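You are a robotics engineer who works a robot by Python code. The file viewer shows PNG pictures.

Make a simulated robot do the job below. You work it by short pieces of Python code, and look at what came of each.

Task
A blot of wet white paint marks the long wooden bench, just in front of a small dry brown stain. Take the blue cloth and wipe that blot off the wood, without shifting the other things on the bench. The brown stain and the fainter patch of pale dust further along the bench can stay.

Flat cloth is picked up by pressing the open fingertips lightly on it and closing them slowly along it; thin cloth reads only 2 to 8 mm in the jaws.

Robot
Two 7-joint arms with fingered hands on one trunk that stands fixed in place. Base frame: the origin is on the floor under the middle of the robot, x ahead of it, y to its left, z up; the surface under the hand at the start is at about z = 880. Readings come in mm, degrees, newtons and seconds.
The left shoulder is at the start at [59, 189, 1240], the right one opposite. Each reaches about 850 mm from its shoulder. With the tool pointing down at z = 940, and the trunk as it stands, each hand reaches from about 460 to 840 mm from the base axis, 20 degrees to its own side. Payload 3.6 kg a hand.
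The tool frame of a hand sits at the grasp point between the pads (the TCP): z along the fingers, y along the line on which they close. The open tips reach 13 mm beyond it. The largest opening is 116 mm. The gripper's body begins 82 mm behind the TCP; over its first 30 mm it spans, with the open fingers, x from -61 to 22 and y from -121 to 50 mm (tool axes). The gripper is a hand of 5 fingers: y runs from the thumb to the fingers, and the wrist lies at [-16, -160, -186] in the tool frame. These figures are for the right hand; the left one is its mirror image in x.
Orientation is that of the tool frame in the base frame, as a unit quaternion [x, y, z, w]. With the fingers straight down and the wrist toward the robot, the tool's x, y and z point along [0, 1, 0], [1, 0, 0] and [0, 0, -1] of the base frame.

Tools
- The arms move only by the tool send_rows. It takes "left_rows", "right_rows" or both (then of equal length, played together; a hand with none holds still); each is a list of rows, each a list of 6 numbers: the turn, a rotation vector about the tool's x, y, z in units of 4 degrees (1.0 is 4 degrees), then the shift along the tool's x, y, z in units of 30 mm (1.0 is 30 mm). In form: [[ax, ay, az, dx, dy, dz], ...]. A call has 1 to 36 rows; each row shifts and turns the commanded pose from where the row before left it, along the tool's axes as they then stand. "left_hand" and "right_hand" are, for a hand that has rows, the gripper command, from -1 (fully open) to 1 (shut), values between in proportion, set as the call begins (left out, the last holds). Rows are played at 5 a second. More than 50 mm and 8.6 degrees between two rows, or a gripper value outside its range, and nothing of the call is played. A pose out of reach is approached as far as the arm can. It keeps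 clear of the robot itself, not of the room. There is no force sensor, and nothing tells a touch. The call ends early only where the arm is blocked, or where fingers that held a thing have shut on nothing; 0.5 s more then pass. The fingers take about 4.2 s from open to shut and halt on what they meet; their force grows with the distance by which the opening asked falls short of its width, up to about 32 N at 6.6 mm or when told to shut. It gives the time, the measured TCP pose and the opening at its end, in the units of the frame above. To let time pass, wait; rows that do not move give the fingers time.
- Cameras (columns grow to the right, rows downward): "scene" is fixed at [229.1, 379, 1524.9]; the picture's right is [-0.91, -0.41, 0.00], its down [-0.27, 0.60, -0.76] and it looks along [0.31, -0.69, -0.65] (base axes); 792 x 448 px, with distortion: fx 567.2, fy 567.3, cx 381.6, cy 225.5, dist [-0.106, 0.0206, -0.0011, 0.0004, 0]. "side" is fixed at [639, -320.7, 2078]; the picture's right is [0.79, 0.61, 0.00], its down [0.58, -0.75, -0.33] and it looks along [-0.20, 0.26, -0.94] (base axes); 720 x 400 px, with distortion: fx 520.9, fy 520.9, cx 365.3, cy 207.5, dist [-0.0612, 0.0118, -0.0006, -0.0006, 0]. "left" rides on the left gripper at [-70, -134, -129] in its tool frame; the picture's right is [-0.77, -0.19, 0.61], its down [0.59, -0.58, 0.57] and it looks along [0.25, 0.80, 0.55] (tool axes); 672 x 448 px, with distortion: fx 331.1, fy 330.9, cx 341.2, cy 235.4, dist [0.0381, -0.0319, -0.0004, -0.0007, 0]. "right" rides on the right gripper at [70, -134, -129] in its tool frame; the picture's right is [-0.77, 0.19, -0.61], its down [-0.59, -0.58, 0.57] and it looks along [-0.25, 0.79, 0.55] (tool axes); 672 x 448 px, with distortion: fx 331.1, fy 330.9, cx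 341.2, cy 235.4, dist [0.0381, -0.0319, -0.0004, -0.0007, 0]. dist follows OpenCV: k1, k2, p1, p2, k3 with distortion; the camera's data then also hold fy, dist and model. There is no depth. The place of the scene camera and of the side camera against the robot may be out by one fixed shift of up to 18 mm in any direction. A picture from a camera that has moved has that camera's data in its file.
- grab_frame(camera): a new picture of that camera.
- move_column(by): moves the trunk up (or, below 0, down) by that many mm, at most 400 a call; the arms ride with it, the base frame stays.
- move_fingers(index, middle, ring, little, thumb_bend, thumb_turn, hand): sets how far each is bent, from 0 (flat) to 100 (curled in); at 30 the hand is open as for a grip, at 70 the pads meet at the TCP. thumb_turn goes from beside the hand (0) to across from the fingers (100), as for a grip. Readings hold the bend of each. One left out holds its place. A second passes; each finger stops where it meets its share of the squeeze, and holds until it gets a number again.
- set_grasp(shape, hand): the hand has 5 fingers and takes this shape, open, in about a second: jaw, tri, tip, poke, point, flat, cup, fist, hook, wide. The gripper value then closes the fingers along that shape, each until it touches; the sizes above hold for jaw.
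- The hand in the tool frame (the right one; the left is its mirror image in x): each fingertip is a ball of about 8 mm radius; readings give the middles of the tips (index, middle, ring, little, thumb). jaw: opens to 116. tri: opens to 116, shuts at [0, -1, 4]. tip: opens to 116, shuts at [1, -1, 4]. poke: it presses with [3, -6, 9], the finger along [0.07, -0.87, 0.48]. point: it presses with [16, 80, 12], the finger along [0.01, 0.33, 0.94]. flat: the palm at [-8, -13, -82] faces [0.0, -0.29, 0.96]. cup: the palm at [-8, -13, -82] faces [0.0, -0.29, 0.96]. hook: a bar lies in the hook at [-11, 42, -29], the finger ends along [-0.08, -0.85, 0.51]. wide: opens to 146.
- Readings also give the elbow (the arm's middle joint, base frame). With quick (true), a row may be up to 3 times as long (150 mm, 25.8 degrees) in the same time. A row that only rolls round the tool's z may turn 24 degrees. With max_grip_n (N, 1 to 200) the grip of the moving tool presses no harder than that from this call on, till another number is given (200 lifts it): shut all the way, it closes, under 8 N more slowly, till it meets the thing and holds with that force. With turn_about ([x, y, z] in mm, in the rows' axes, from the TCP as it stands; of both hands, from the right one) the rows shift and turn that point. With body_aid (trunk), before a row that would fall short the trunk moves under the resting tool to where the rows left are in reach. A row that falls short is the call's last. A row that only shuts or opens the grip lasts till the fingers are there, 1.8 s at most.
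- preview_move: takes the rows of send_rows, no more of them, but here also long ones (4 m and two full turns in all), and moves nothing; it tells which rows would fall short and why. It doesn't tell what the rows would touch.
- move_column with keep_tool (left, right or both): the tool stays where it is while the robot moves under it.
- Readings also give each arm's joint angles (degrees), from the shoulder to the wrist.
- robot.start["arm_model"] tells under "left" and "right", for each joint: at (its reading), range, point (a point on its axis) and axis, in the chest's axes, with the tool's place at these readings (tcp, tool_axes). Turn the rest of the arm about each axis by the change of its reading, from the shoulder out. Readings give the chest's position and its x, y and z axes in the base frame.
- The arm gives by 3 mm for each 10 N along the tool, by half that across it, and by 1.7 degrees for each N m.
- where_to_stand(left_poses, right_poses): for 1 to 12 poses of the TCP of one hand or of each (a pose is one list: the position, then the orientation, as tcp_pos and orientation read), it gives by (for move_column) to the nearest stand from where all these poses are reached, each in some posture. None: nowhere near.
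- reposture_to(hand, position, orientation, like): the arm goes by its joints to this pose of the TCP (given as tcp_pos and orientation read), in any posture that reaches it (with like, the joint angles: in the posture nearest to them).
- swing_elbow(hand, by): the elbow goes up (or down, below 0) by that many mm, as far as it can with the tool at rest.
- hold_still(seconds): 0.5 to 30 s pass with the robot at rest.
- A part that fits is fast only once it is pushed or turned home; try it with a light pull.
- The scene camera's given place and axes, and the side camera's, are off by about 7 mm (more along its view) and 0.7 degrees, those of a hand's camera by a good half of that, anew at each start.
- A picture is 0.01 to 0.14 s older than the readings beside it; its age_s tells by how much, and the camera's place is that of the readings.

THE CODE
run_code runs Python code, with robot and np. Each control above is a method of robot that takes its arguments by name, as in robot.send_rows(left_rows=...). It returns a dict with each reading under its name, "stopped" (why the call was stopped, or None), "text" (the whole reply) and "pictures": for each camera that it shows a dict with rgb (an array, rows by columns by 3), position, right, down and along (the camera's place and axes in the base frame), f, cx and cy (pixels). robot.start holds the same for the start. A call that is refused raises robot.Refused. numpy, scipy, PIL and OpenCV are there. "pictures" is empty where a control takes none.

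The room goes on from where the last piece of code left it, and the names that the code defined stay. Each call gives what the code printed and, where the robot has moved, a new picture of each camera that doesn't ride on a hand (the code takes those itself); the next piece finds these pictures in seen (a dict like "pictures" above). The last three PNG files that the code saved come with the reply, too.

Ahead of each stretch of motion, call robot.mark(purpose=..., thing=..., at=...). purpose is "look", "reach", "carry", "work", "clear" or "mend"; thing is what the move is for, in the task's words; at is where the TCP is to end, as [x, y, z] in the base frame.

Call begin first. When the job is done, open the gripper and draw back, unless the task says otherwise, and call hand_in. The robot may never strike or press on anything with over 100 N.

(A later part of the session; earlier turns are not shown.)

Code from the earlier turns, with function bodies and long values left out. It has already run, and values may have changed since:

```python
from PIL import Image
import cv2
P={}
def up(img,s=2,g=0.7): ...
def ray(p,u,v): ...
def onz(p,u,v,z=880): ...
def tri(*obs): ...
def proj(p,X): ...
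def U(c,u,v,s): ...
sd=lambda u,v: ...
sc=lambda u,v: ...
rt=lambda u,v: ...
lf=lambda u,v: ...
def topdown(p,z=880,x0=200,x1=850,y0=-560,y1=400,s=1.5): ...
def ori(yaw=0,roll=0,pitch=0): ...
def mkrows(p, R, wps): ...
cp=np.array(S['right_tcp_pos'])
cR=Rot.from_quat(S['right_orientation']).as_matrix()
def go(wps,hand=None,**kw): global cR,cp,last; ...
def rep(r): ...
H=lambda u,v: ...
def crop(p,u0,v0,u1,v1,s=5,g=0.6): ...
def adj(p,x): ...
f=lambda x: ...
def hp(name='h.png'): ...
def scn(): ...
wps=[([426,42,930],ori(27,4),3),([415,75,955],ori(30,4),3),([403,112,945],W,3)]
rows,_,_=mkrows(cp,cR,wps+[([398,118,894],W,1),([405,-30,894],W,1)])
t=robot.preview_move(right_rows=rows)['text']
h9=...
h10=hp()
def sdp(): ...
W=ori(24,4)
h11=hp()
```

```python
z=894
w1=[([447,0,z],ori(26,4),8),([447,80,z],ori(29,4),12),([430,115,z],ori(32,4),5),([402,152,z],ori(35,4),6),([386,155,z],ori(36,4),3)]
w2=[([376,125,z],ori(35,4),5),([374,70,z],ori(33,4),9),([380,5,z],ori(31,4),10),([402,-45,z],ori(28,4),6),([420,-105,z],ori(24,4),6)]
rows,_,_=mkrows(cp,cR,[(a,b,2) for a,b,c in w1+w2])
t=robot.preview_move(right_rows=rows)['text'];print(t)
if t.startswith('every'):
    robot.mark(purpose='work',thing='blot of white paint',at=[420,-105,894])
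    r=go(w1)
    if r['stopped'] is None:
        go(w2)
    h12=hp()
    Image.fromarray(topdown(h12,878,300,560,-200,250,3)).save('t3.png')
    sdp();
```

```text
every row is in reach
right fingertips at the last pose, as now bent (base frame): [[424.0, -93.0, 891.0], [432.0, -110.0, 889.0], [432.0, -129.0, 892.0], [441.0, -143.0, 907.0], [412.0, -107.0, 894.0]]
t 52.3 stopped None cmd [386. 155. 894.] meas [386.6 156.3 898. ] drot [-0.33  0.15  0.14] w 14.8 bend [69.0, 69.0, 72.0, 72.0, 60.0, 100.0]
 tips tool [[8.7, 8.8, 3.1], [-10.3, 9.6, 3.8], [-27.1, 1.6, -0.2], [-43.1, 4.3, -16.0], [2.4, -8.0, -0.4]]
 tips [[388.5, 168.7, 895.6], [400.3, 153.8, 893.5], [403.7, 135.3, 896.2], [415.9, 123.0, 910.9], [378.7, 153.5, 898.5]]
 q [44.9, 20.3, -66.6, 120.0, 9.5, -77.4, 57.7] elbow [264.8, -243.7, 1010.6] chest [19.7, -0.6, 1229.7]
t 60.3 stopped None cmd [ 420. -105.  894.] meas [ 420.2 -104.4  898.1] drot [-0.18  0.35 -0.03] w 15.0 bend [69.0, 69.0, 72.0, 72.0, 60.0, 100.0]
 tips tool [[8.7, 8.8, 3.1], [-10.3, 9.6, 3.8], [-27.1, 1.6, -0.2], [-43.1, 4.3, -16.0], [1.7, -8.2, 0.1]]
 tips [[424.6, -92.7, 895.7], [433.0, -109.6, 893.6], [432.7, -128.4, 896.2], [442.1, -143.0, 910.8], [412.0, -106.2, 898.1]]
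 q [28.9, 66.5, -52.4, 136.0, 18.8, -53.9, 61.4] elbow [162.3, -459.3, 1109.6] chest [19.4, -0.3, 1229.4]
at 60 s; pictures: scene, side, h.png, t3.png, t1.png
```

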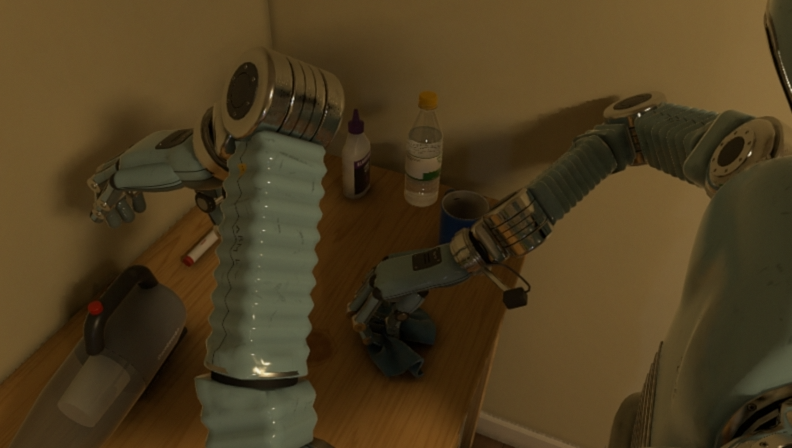

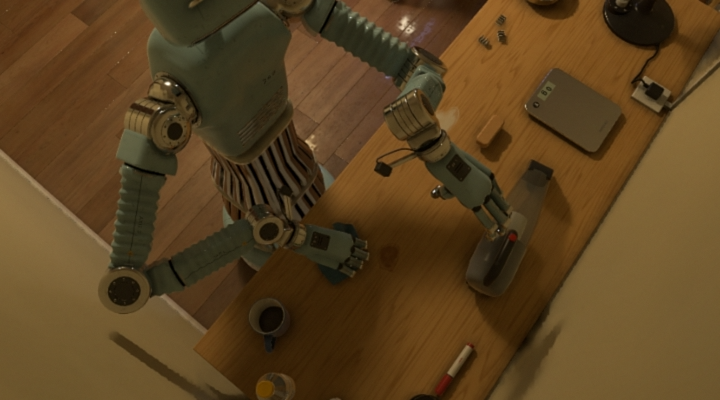

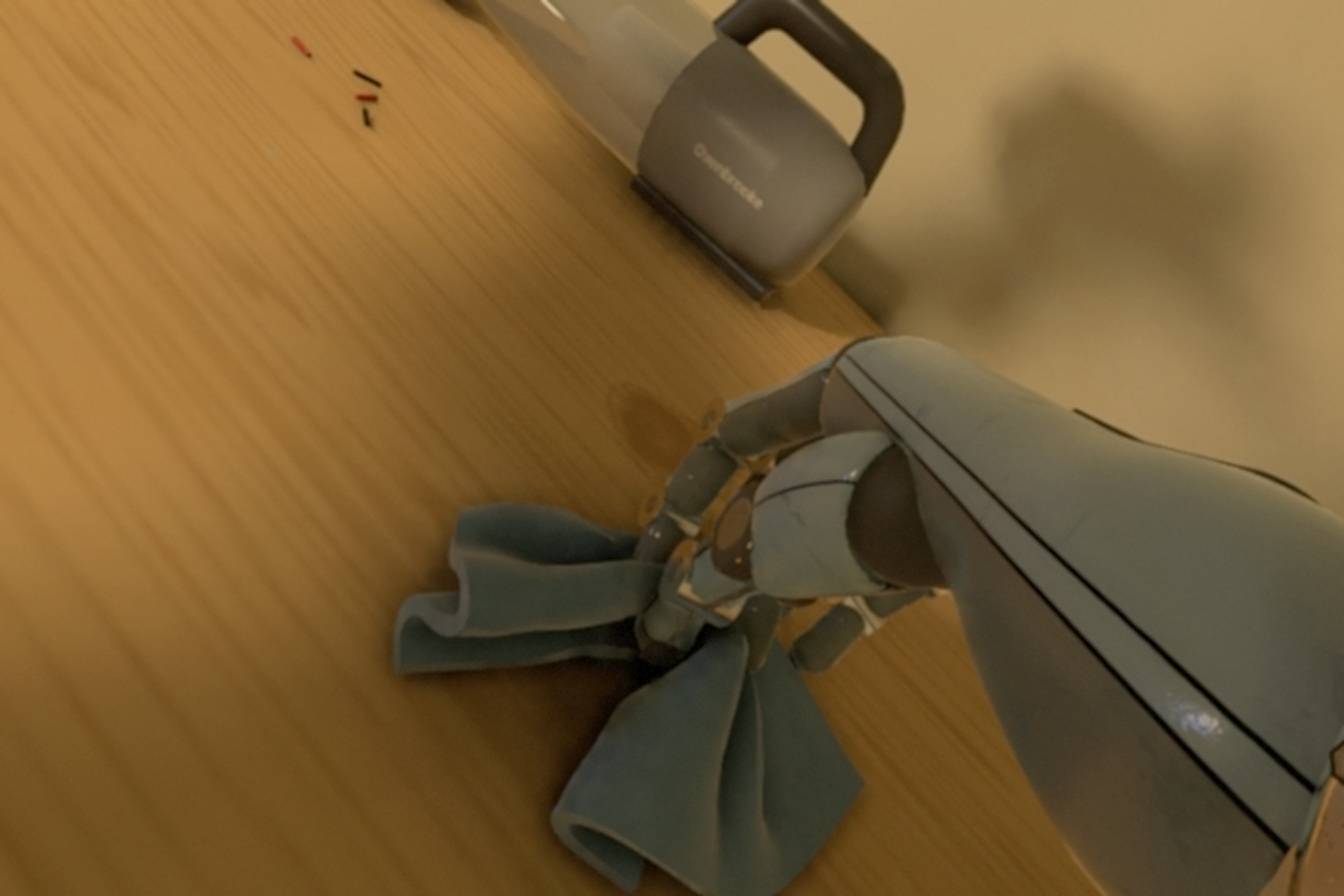

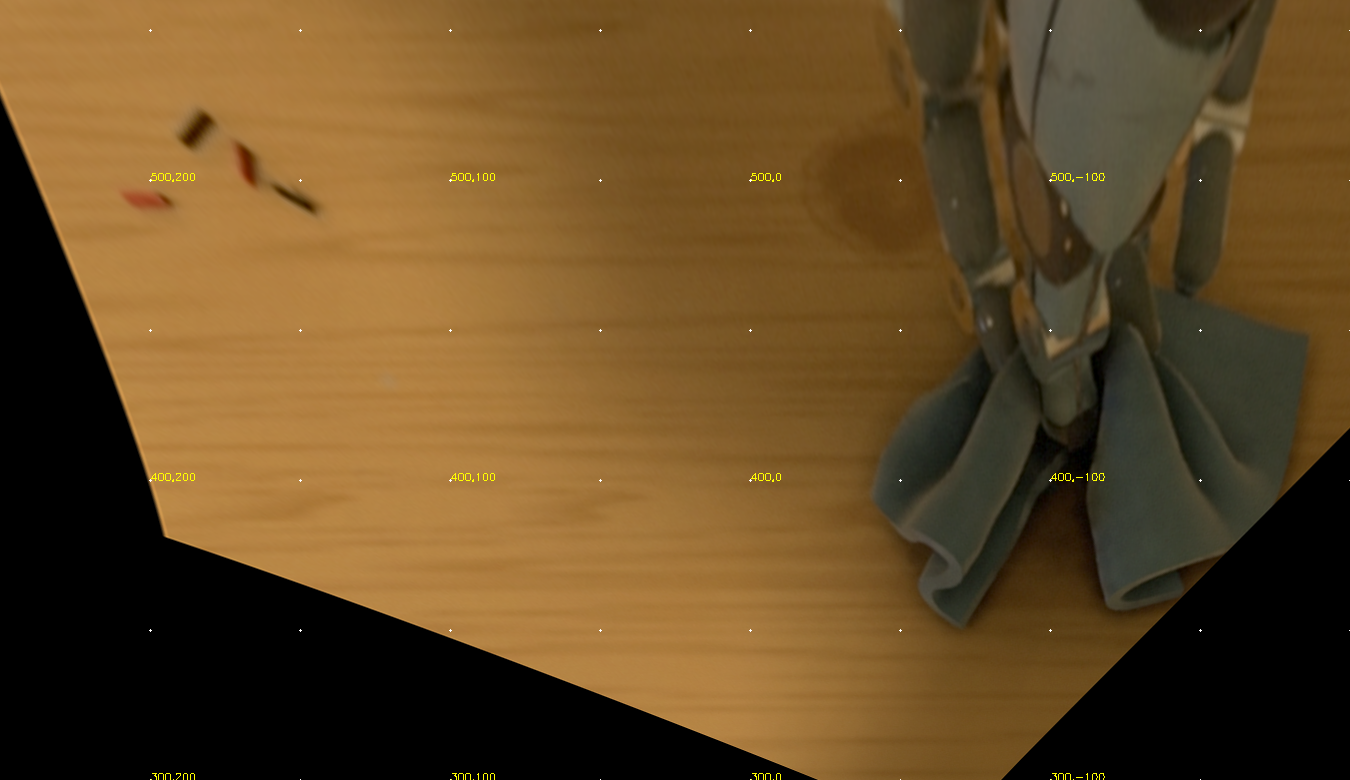

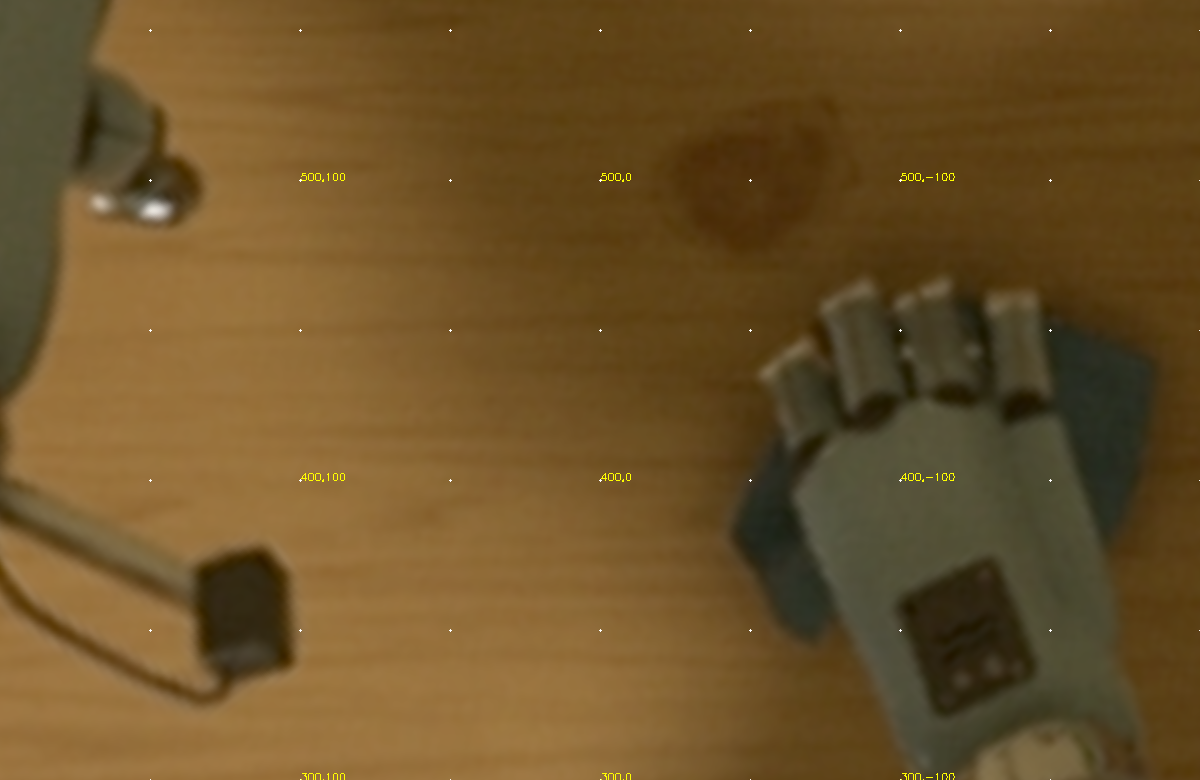

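```python
def avg(c,n=4):
    ps=[robot.grab_frame(camera=c)['pictures'][c] for _ in range(n)]
    p=dict(ps[0]);p['rgb']=np.mean([q['rgb'] for q in ps],0);return p
def film(p,lo=-.03,hi=.12):
    a=cv2.GaussianBlur(p['rgb'].astype(np.float32),(0,0),1.)
    r=a[...,2]/(a[...,0]+1);return r
ha=avg('right')
ims=[]
for p in (h10,h11,ha):
    r=film(p)[:,:400];ims.append(cv2.resize(np.clip((r-.22)/.3*255,0,255).astype(np.uint8),None,fx=1.4,fy=1.4))
Image.fromarray(np.hstack(ims)).save('f.png')
sa=avg('side');sb=avg('scene')
g=lambda r:cv2.resize(np.clip((r-.1)/.35*255,0,255).astype(np.uint8),None,fx=4,fy=4)
Image.fromarray(np.vstack([np.hstack([g(film(p)[150:280,310:470]) for p in (P['side'],sa)]),np.hstack([g(film(p)[318:448,300:460]) for p in (P['scene'],sb)])])).save('f2.png')
```

```text
at 60 s; pictures: f.png, f2.png
```

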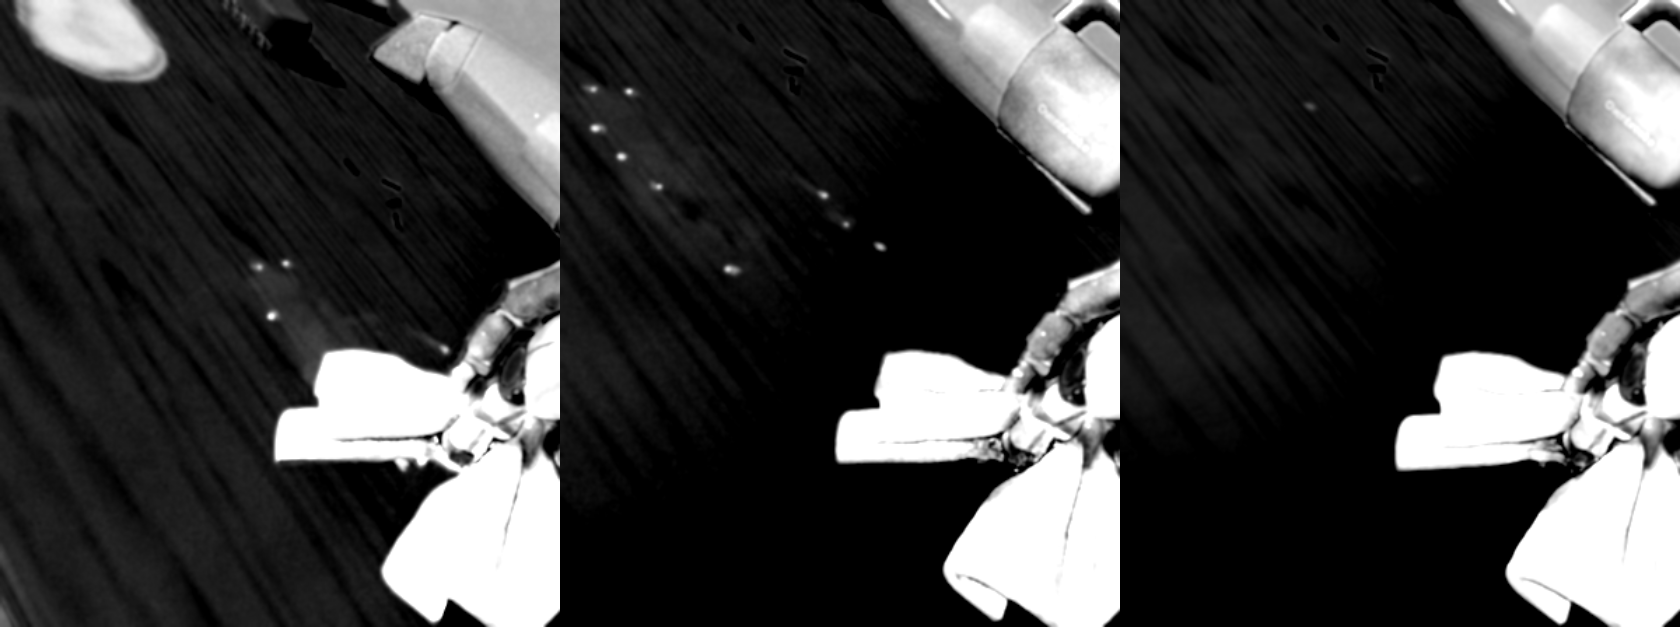

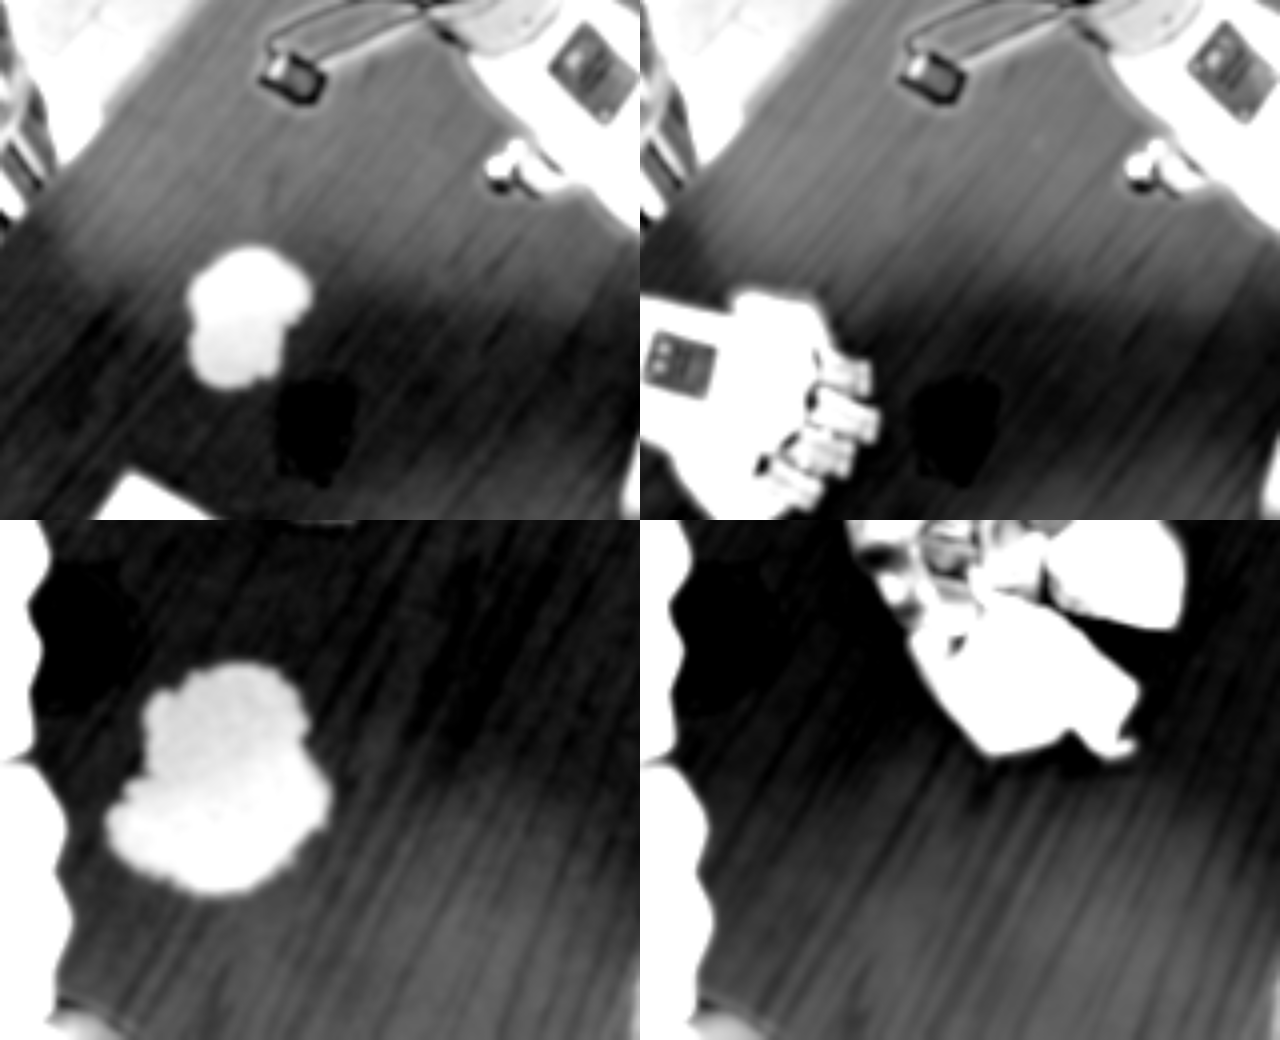

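```python
robot.mark(purpose='carry',thing='blue cloth',at=[530,-200,899])
G2=ori(2,4)
go([([430,-110,925],ori(18,4),3),([485,-155,948],ori(6,4),4),([526,-196,935],G2,3)])
h13=hp()
Image.fromarray(crop(scn(),280,180,520,448,4)).save('c1.png')
sdp();
```

```text
t 62.8 stopped None cmd [ 526. -196.  935.] meas [ 525.6 -196.5  935.2] drot [-0.14 -0.52 -0.03] w 14.1 bend [69.0, 69.0, 72.0, 72.0, 60.0, 100.0]
 tips tool [[8.7, 8.8, 3.1], [-8.6, 9.9, 4.5], [-27.1, 1.6, -0.2], [-43.1, 4.3, -16.0], [-0.8, -6.4, -0.5]]
 tips [[534.1, -187.3, 932.7], [535.8, -204.5, 930.2], [528.2, -223.5, 933.8], [531.4, -240.3, 948.6], [519.2, -197.6, 935.6]]
 q [35.3, 67.5, -44.1, 123.4, 27.3, -61.9, 67.6] elbow [186.1, -458.3, 1132.4] chest [19.7, 0.7, 1230.9]
at 64 s; pictures: scene, side, h.png, c1.png, t1.png
```

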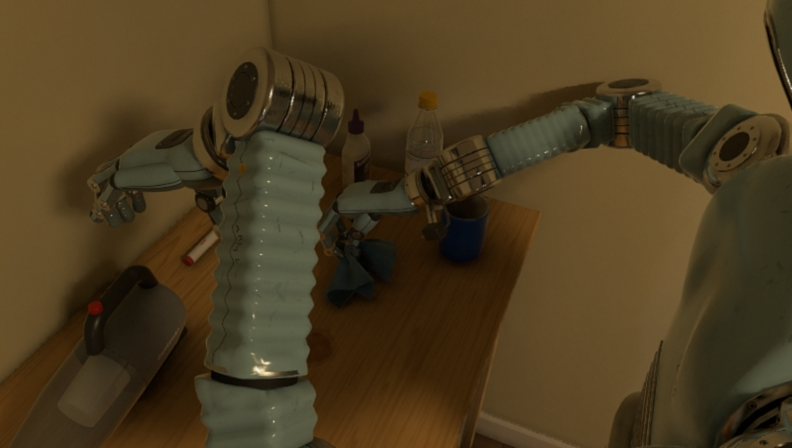

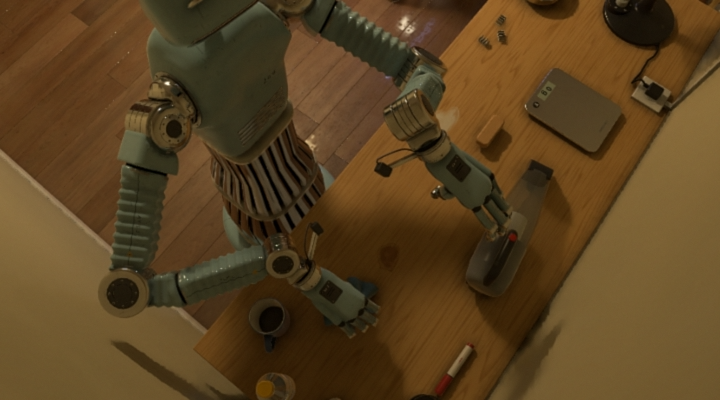

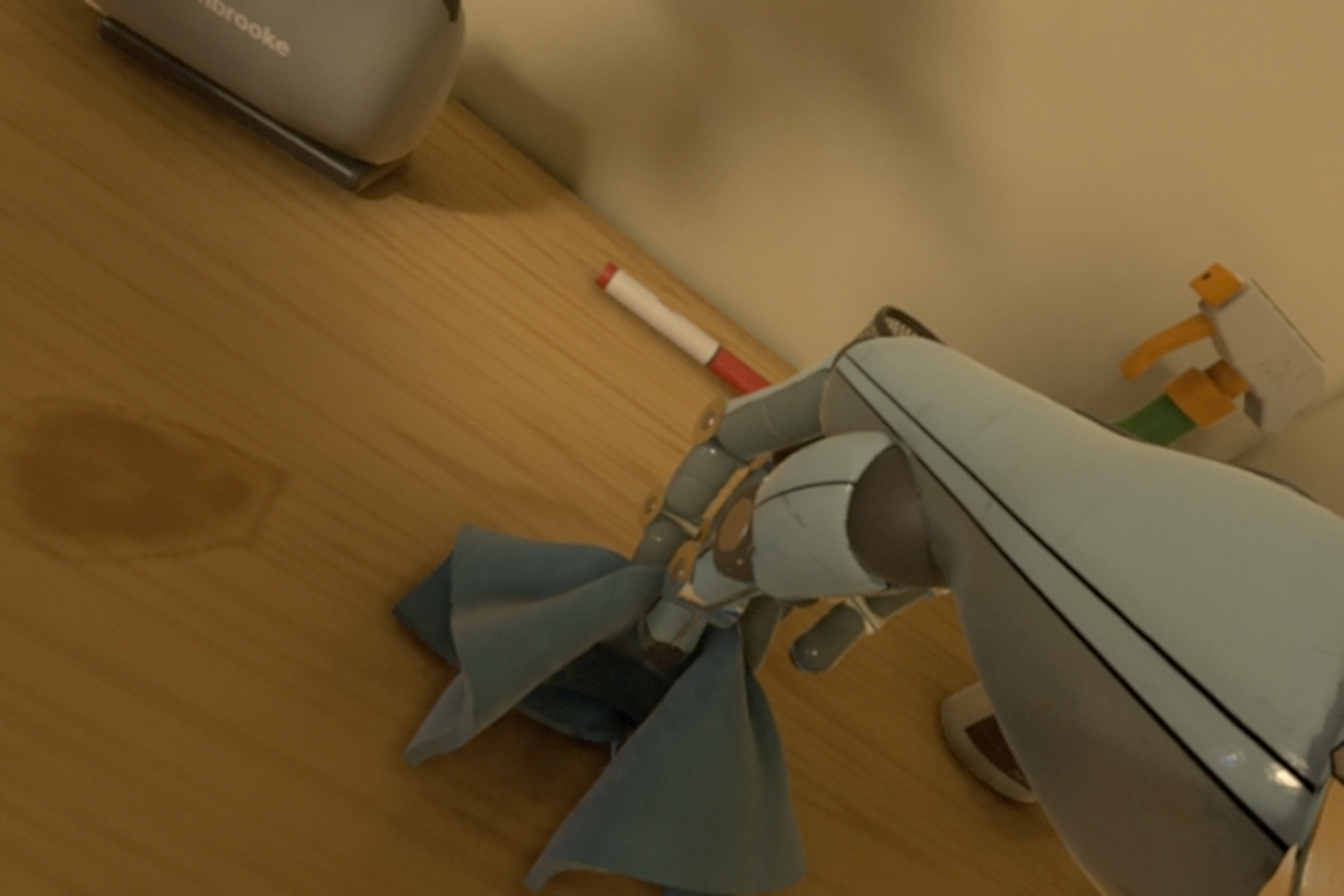

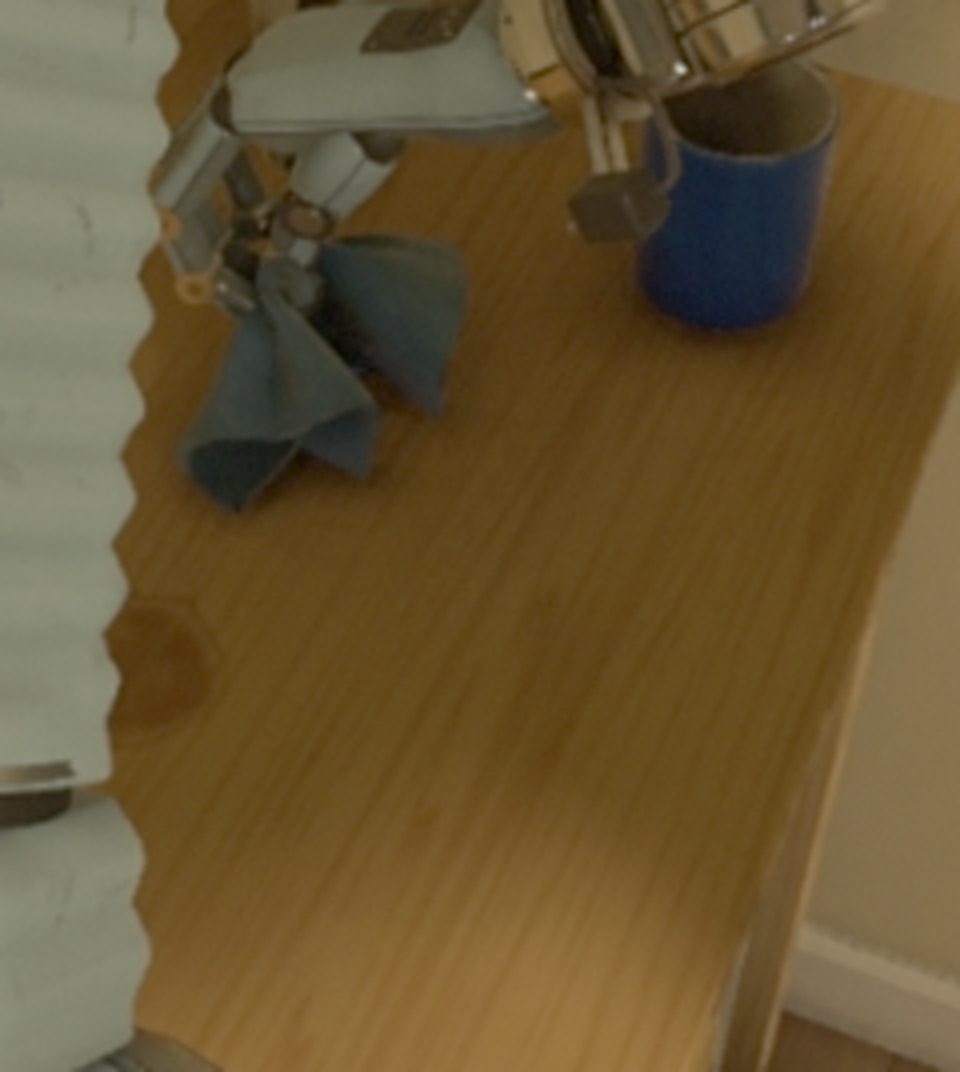

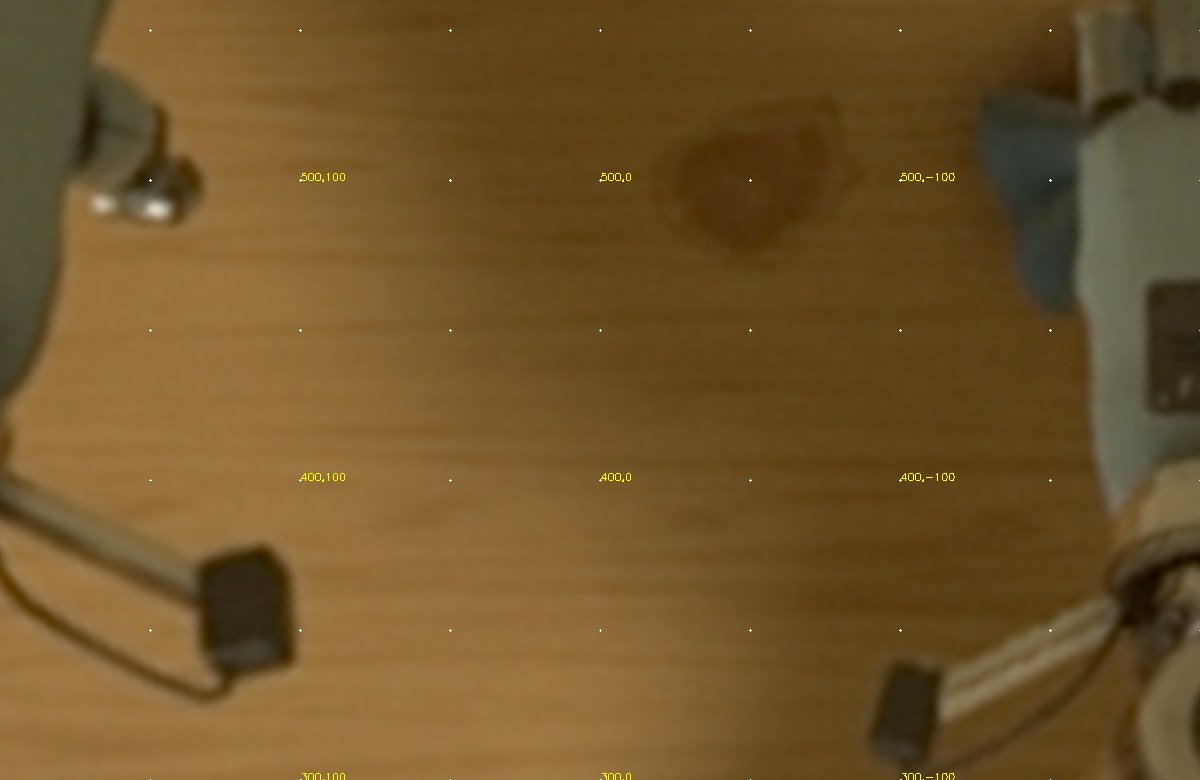

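```python
robot.mark(purpose='carry',thing='blue cloth',at=[530,-203,901])
go([([530,-203,901],G2,4)])
robot.mark(purpose='clear',thing='blue cloth',at=[545,-170,1010])
go([([530,-203,904],G2,7),([530,-202,935],G2,4),([545,-170,1010],ori(-4,0),5)],hand=-1)
h14=hp()
Image.fromarray(crop(scn(),280,180,520,448,4)).save('c1.png')
sa=avg('side',2)
Image.fromarray(np.vstack([up(P['side']['rgb'],1.5),up(sa['rgb'],1.5)])).save('cmp.png')
```

```text
t 64.7 stopped None cmd [ 530. -203.  901.] meas [ 531.2 -202.8  901. ] drot [-0.14 -0.03 -0.19] w 14.1 bend [69.0, 69.0, 72.0, 72.0, 60.0, 100.0]
 tips tool [[8.7, 8.8, 3.1], [-8.6, 9.9, 4.5], [-27.1, 1.6, -0.2], [-43.1, 4.3, -16.0], [-0.8, -6.4, -0.5]]
 tips [[539.7, -193.6, 898.5], [541.4, -210.7, 895.9], [533.8, -229.8, 899.3], [537.1, -246.7, 914.0], [524.8, -203.9, 901.4]]
 q [32.3, 65.2, -45.2, 118.9, 23.4, -57.1, 67.2] elbow [180.7, -451.0, 1119.8] chest [19.6, 0.7, 1230.9]
t 69.6 stopped None cmd [ 545. -170. 1010.] meas [ 544.2 -169.2 1008.8] drot [ 0.15 -0.33  0.05] w 115.5 bend [30.0, 30.0, 30.0, 32.0, 25.0, 97.0]
 tips tool [[9.0, 65.8, 5.8], [-9.5, 65.7, 5.1], [-27.9, 67.0, -1.0], [-44.2, 64.4, -18.2], [0.4, -65.7, 4.3]]
 tips [[610.5, -164.9, 1002.8], [609.0, -183.3, 1003.6], [609.1, -201.8, 1009.8], [605.4, -217.7, 1027.1], [478.7, -164.2, 1004.7]]
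 q [49.9, 61.0, -43.9, 124.4, 32.7, -83.3, 69.2] elbow [246.2, -423.2, 1150.7] chest [20.4, -0.3, 1230.8]
at 70 s; pictures: scene, side, h.png, c1.png, cmp.png
```

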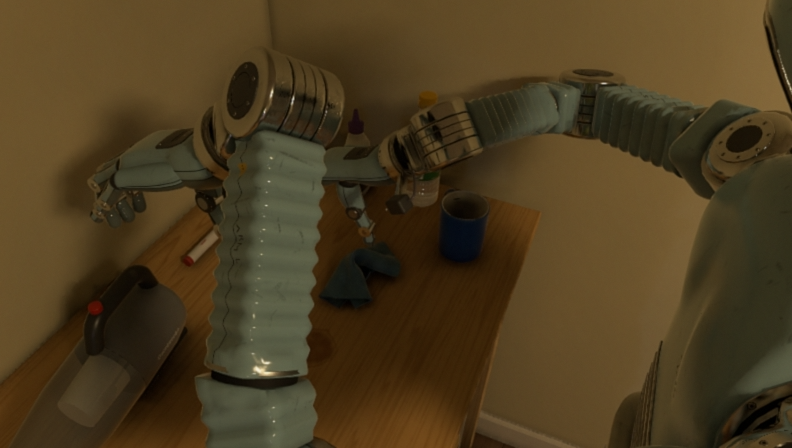

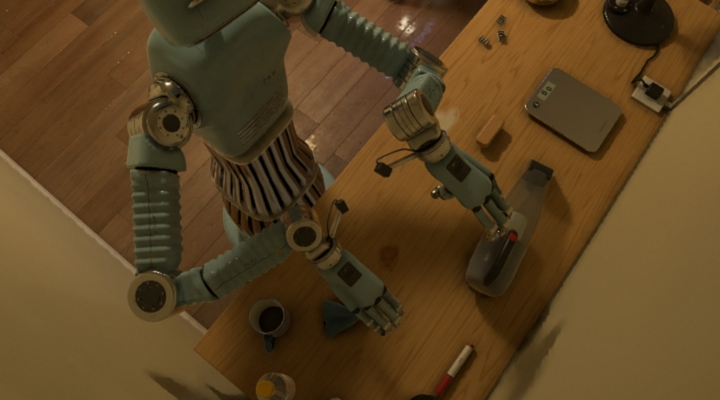

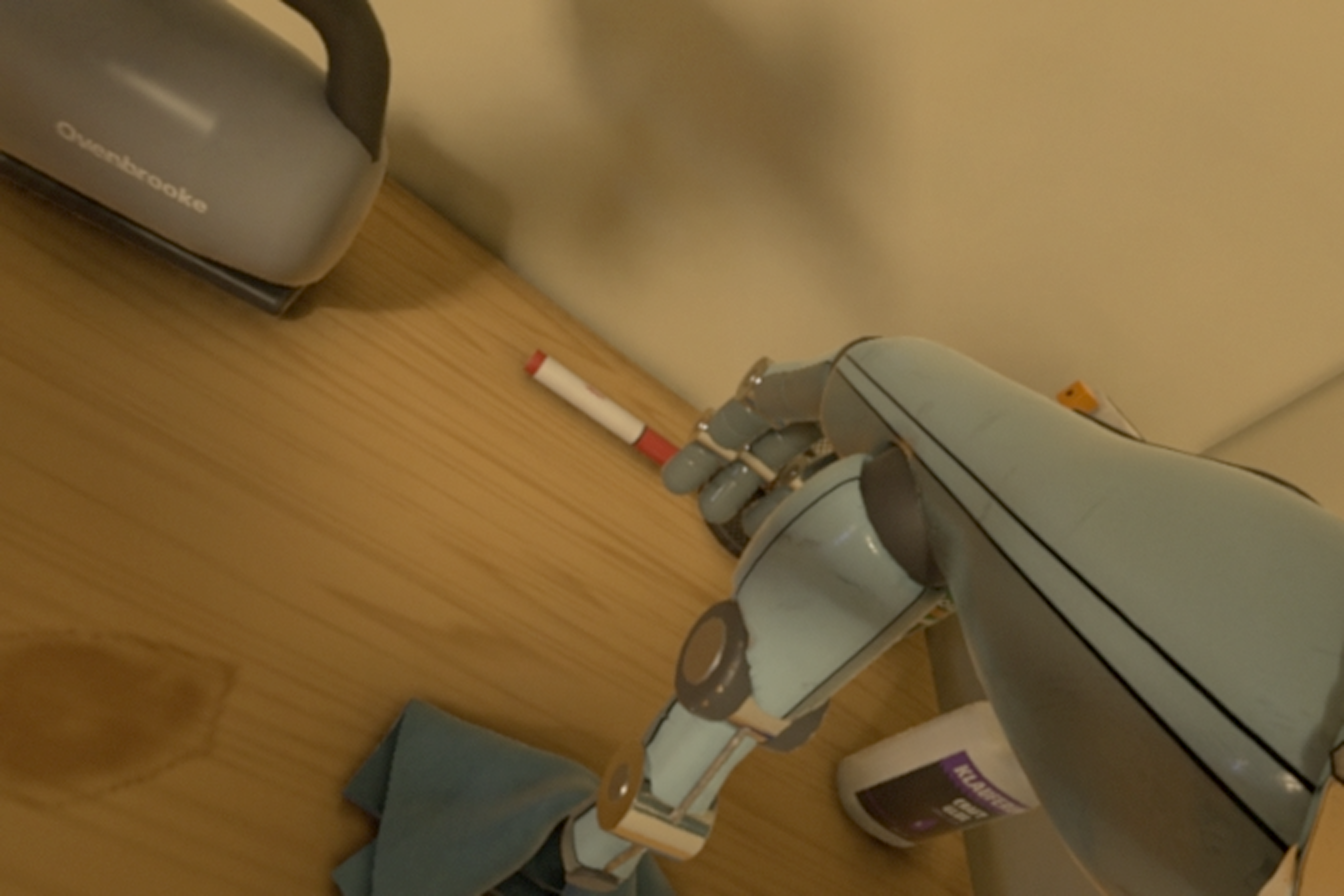

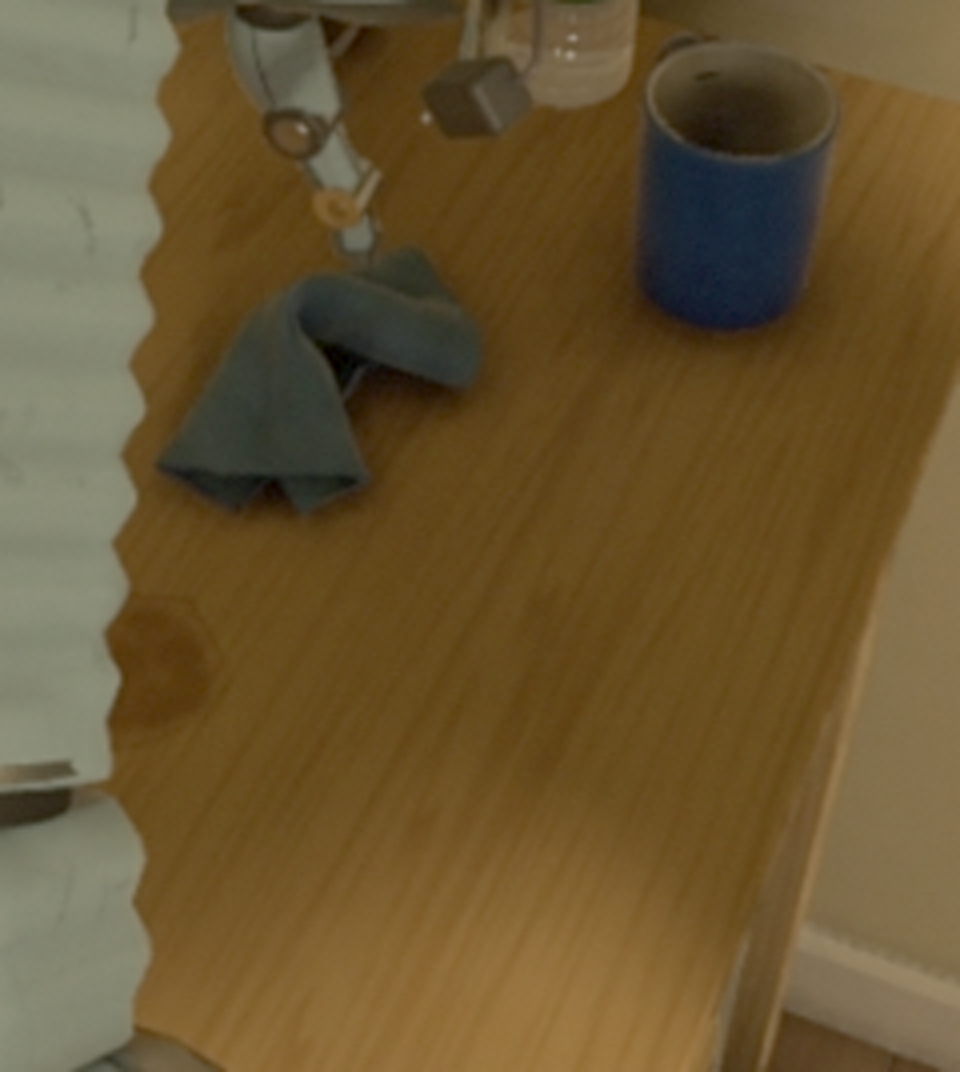

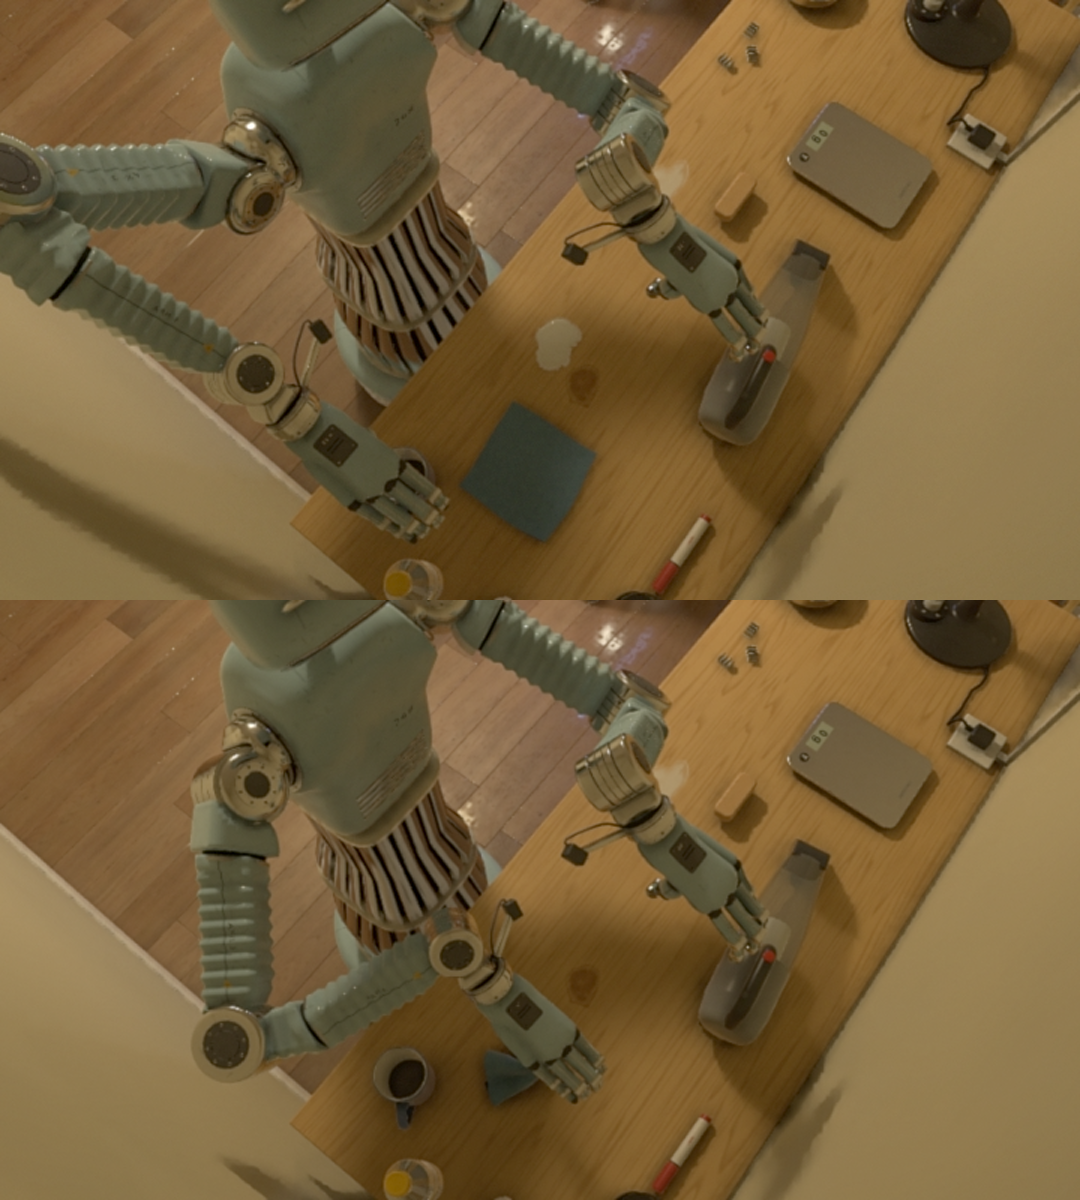

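Request:
hand_in()

```text
Handed in.
```

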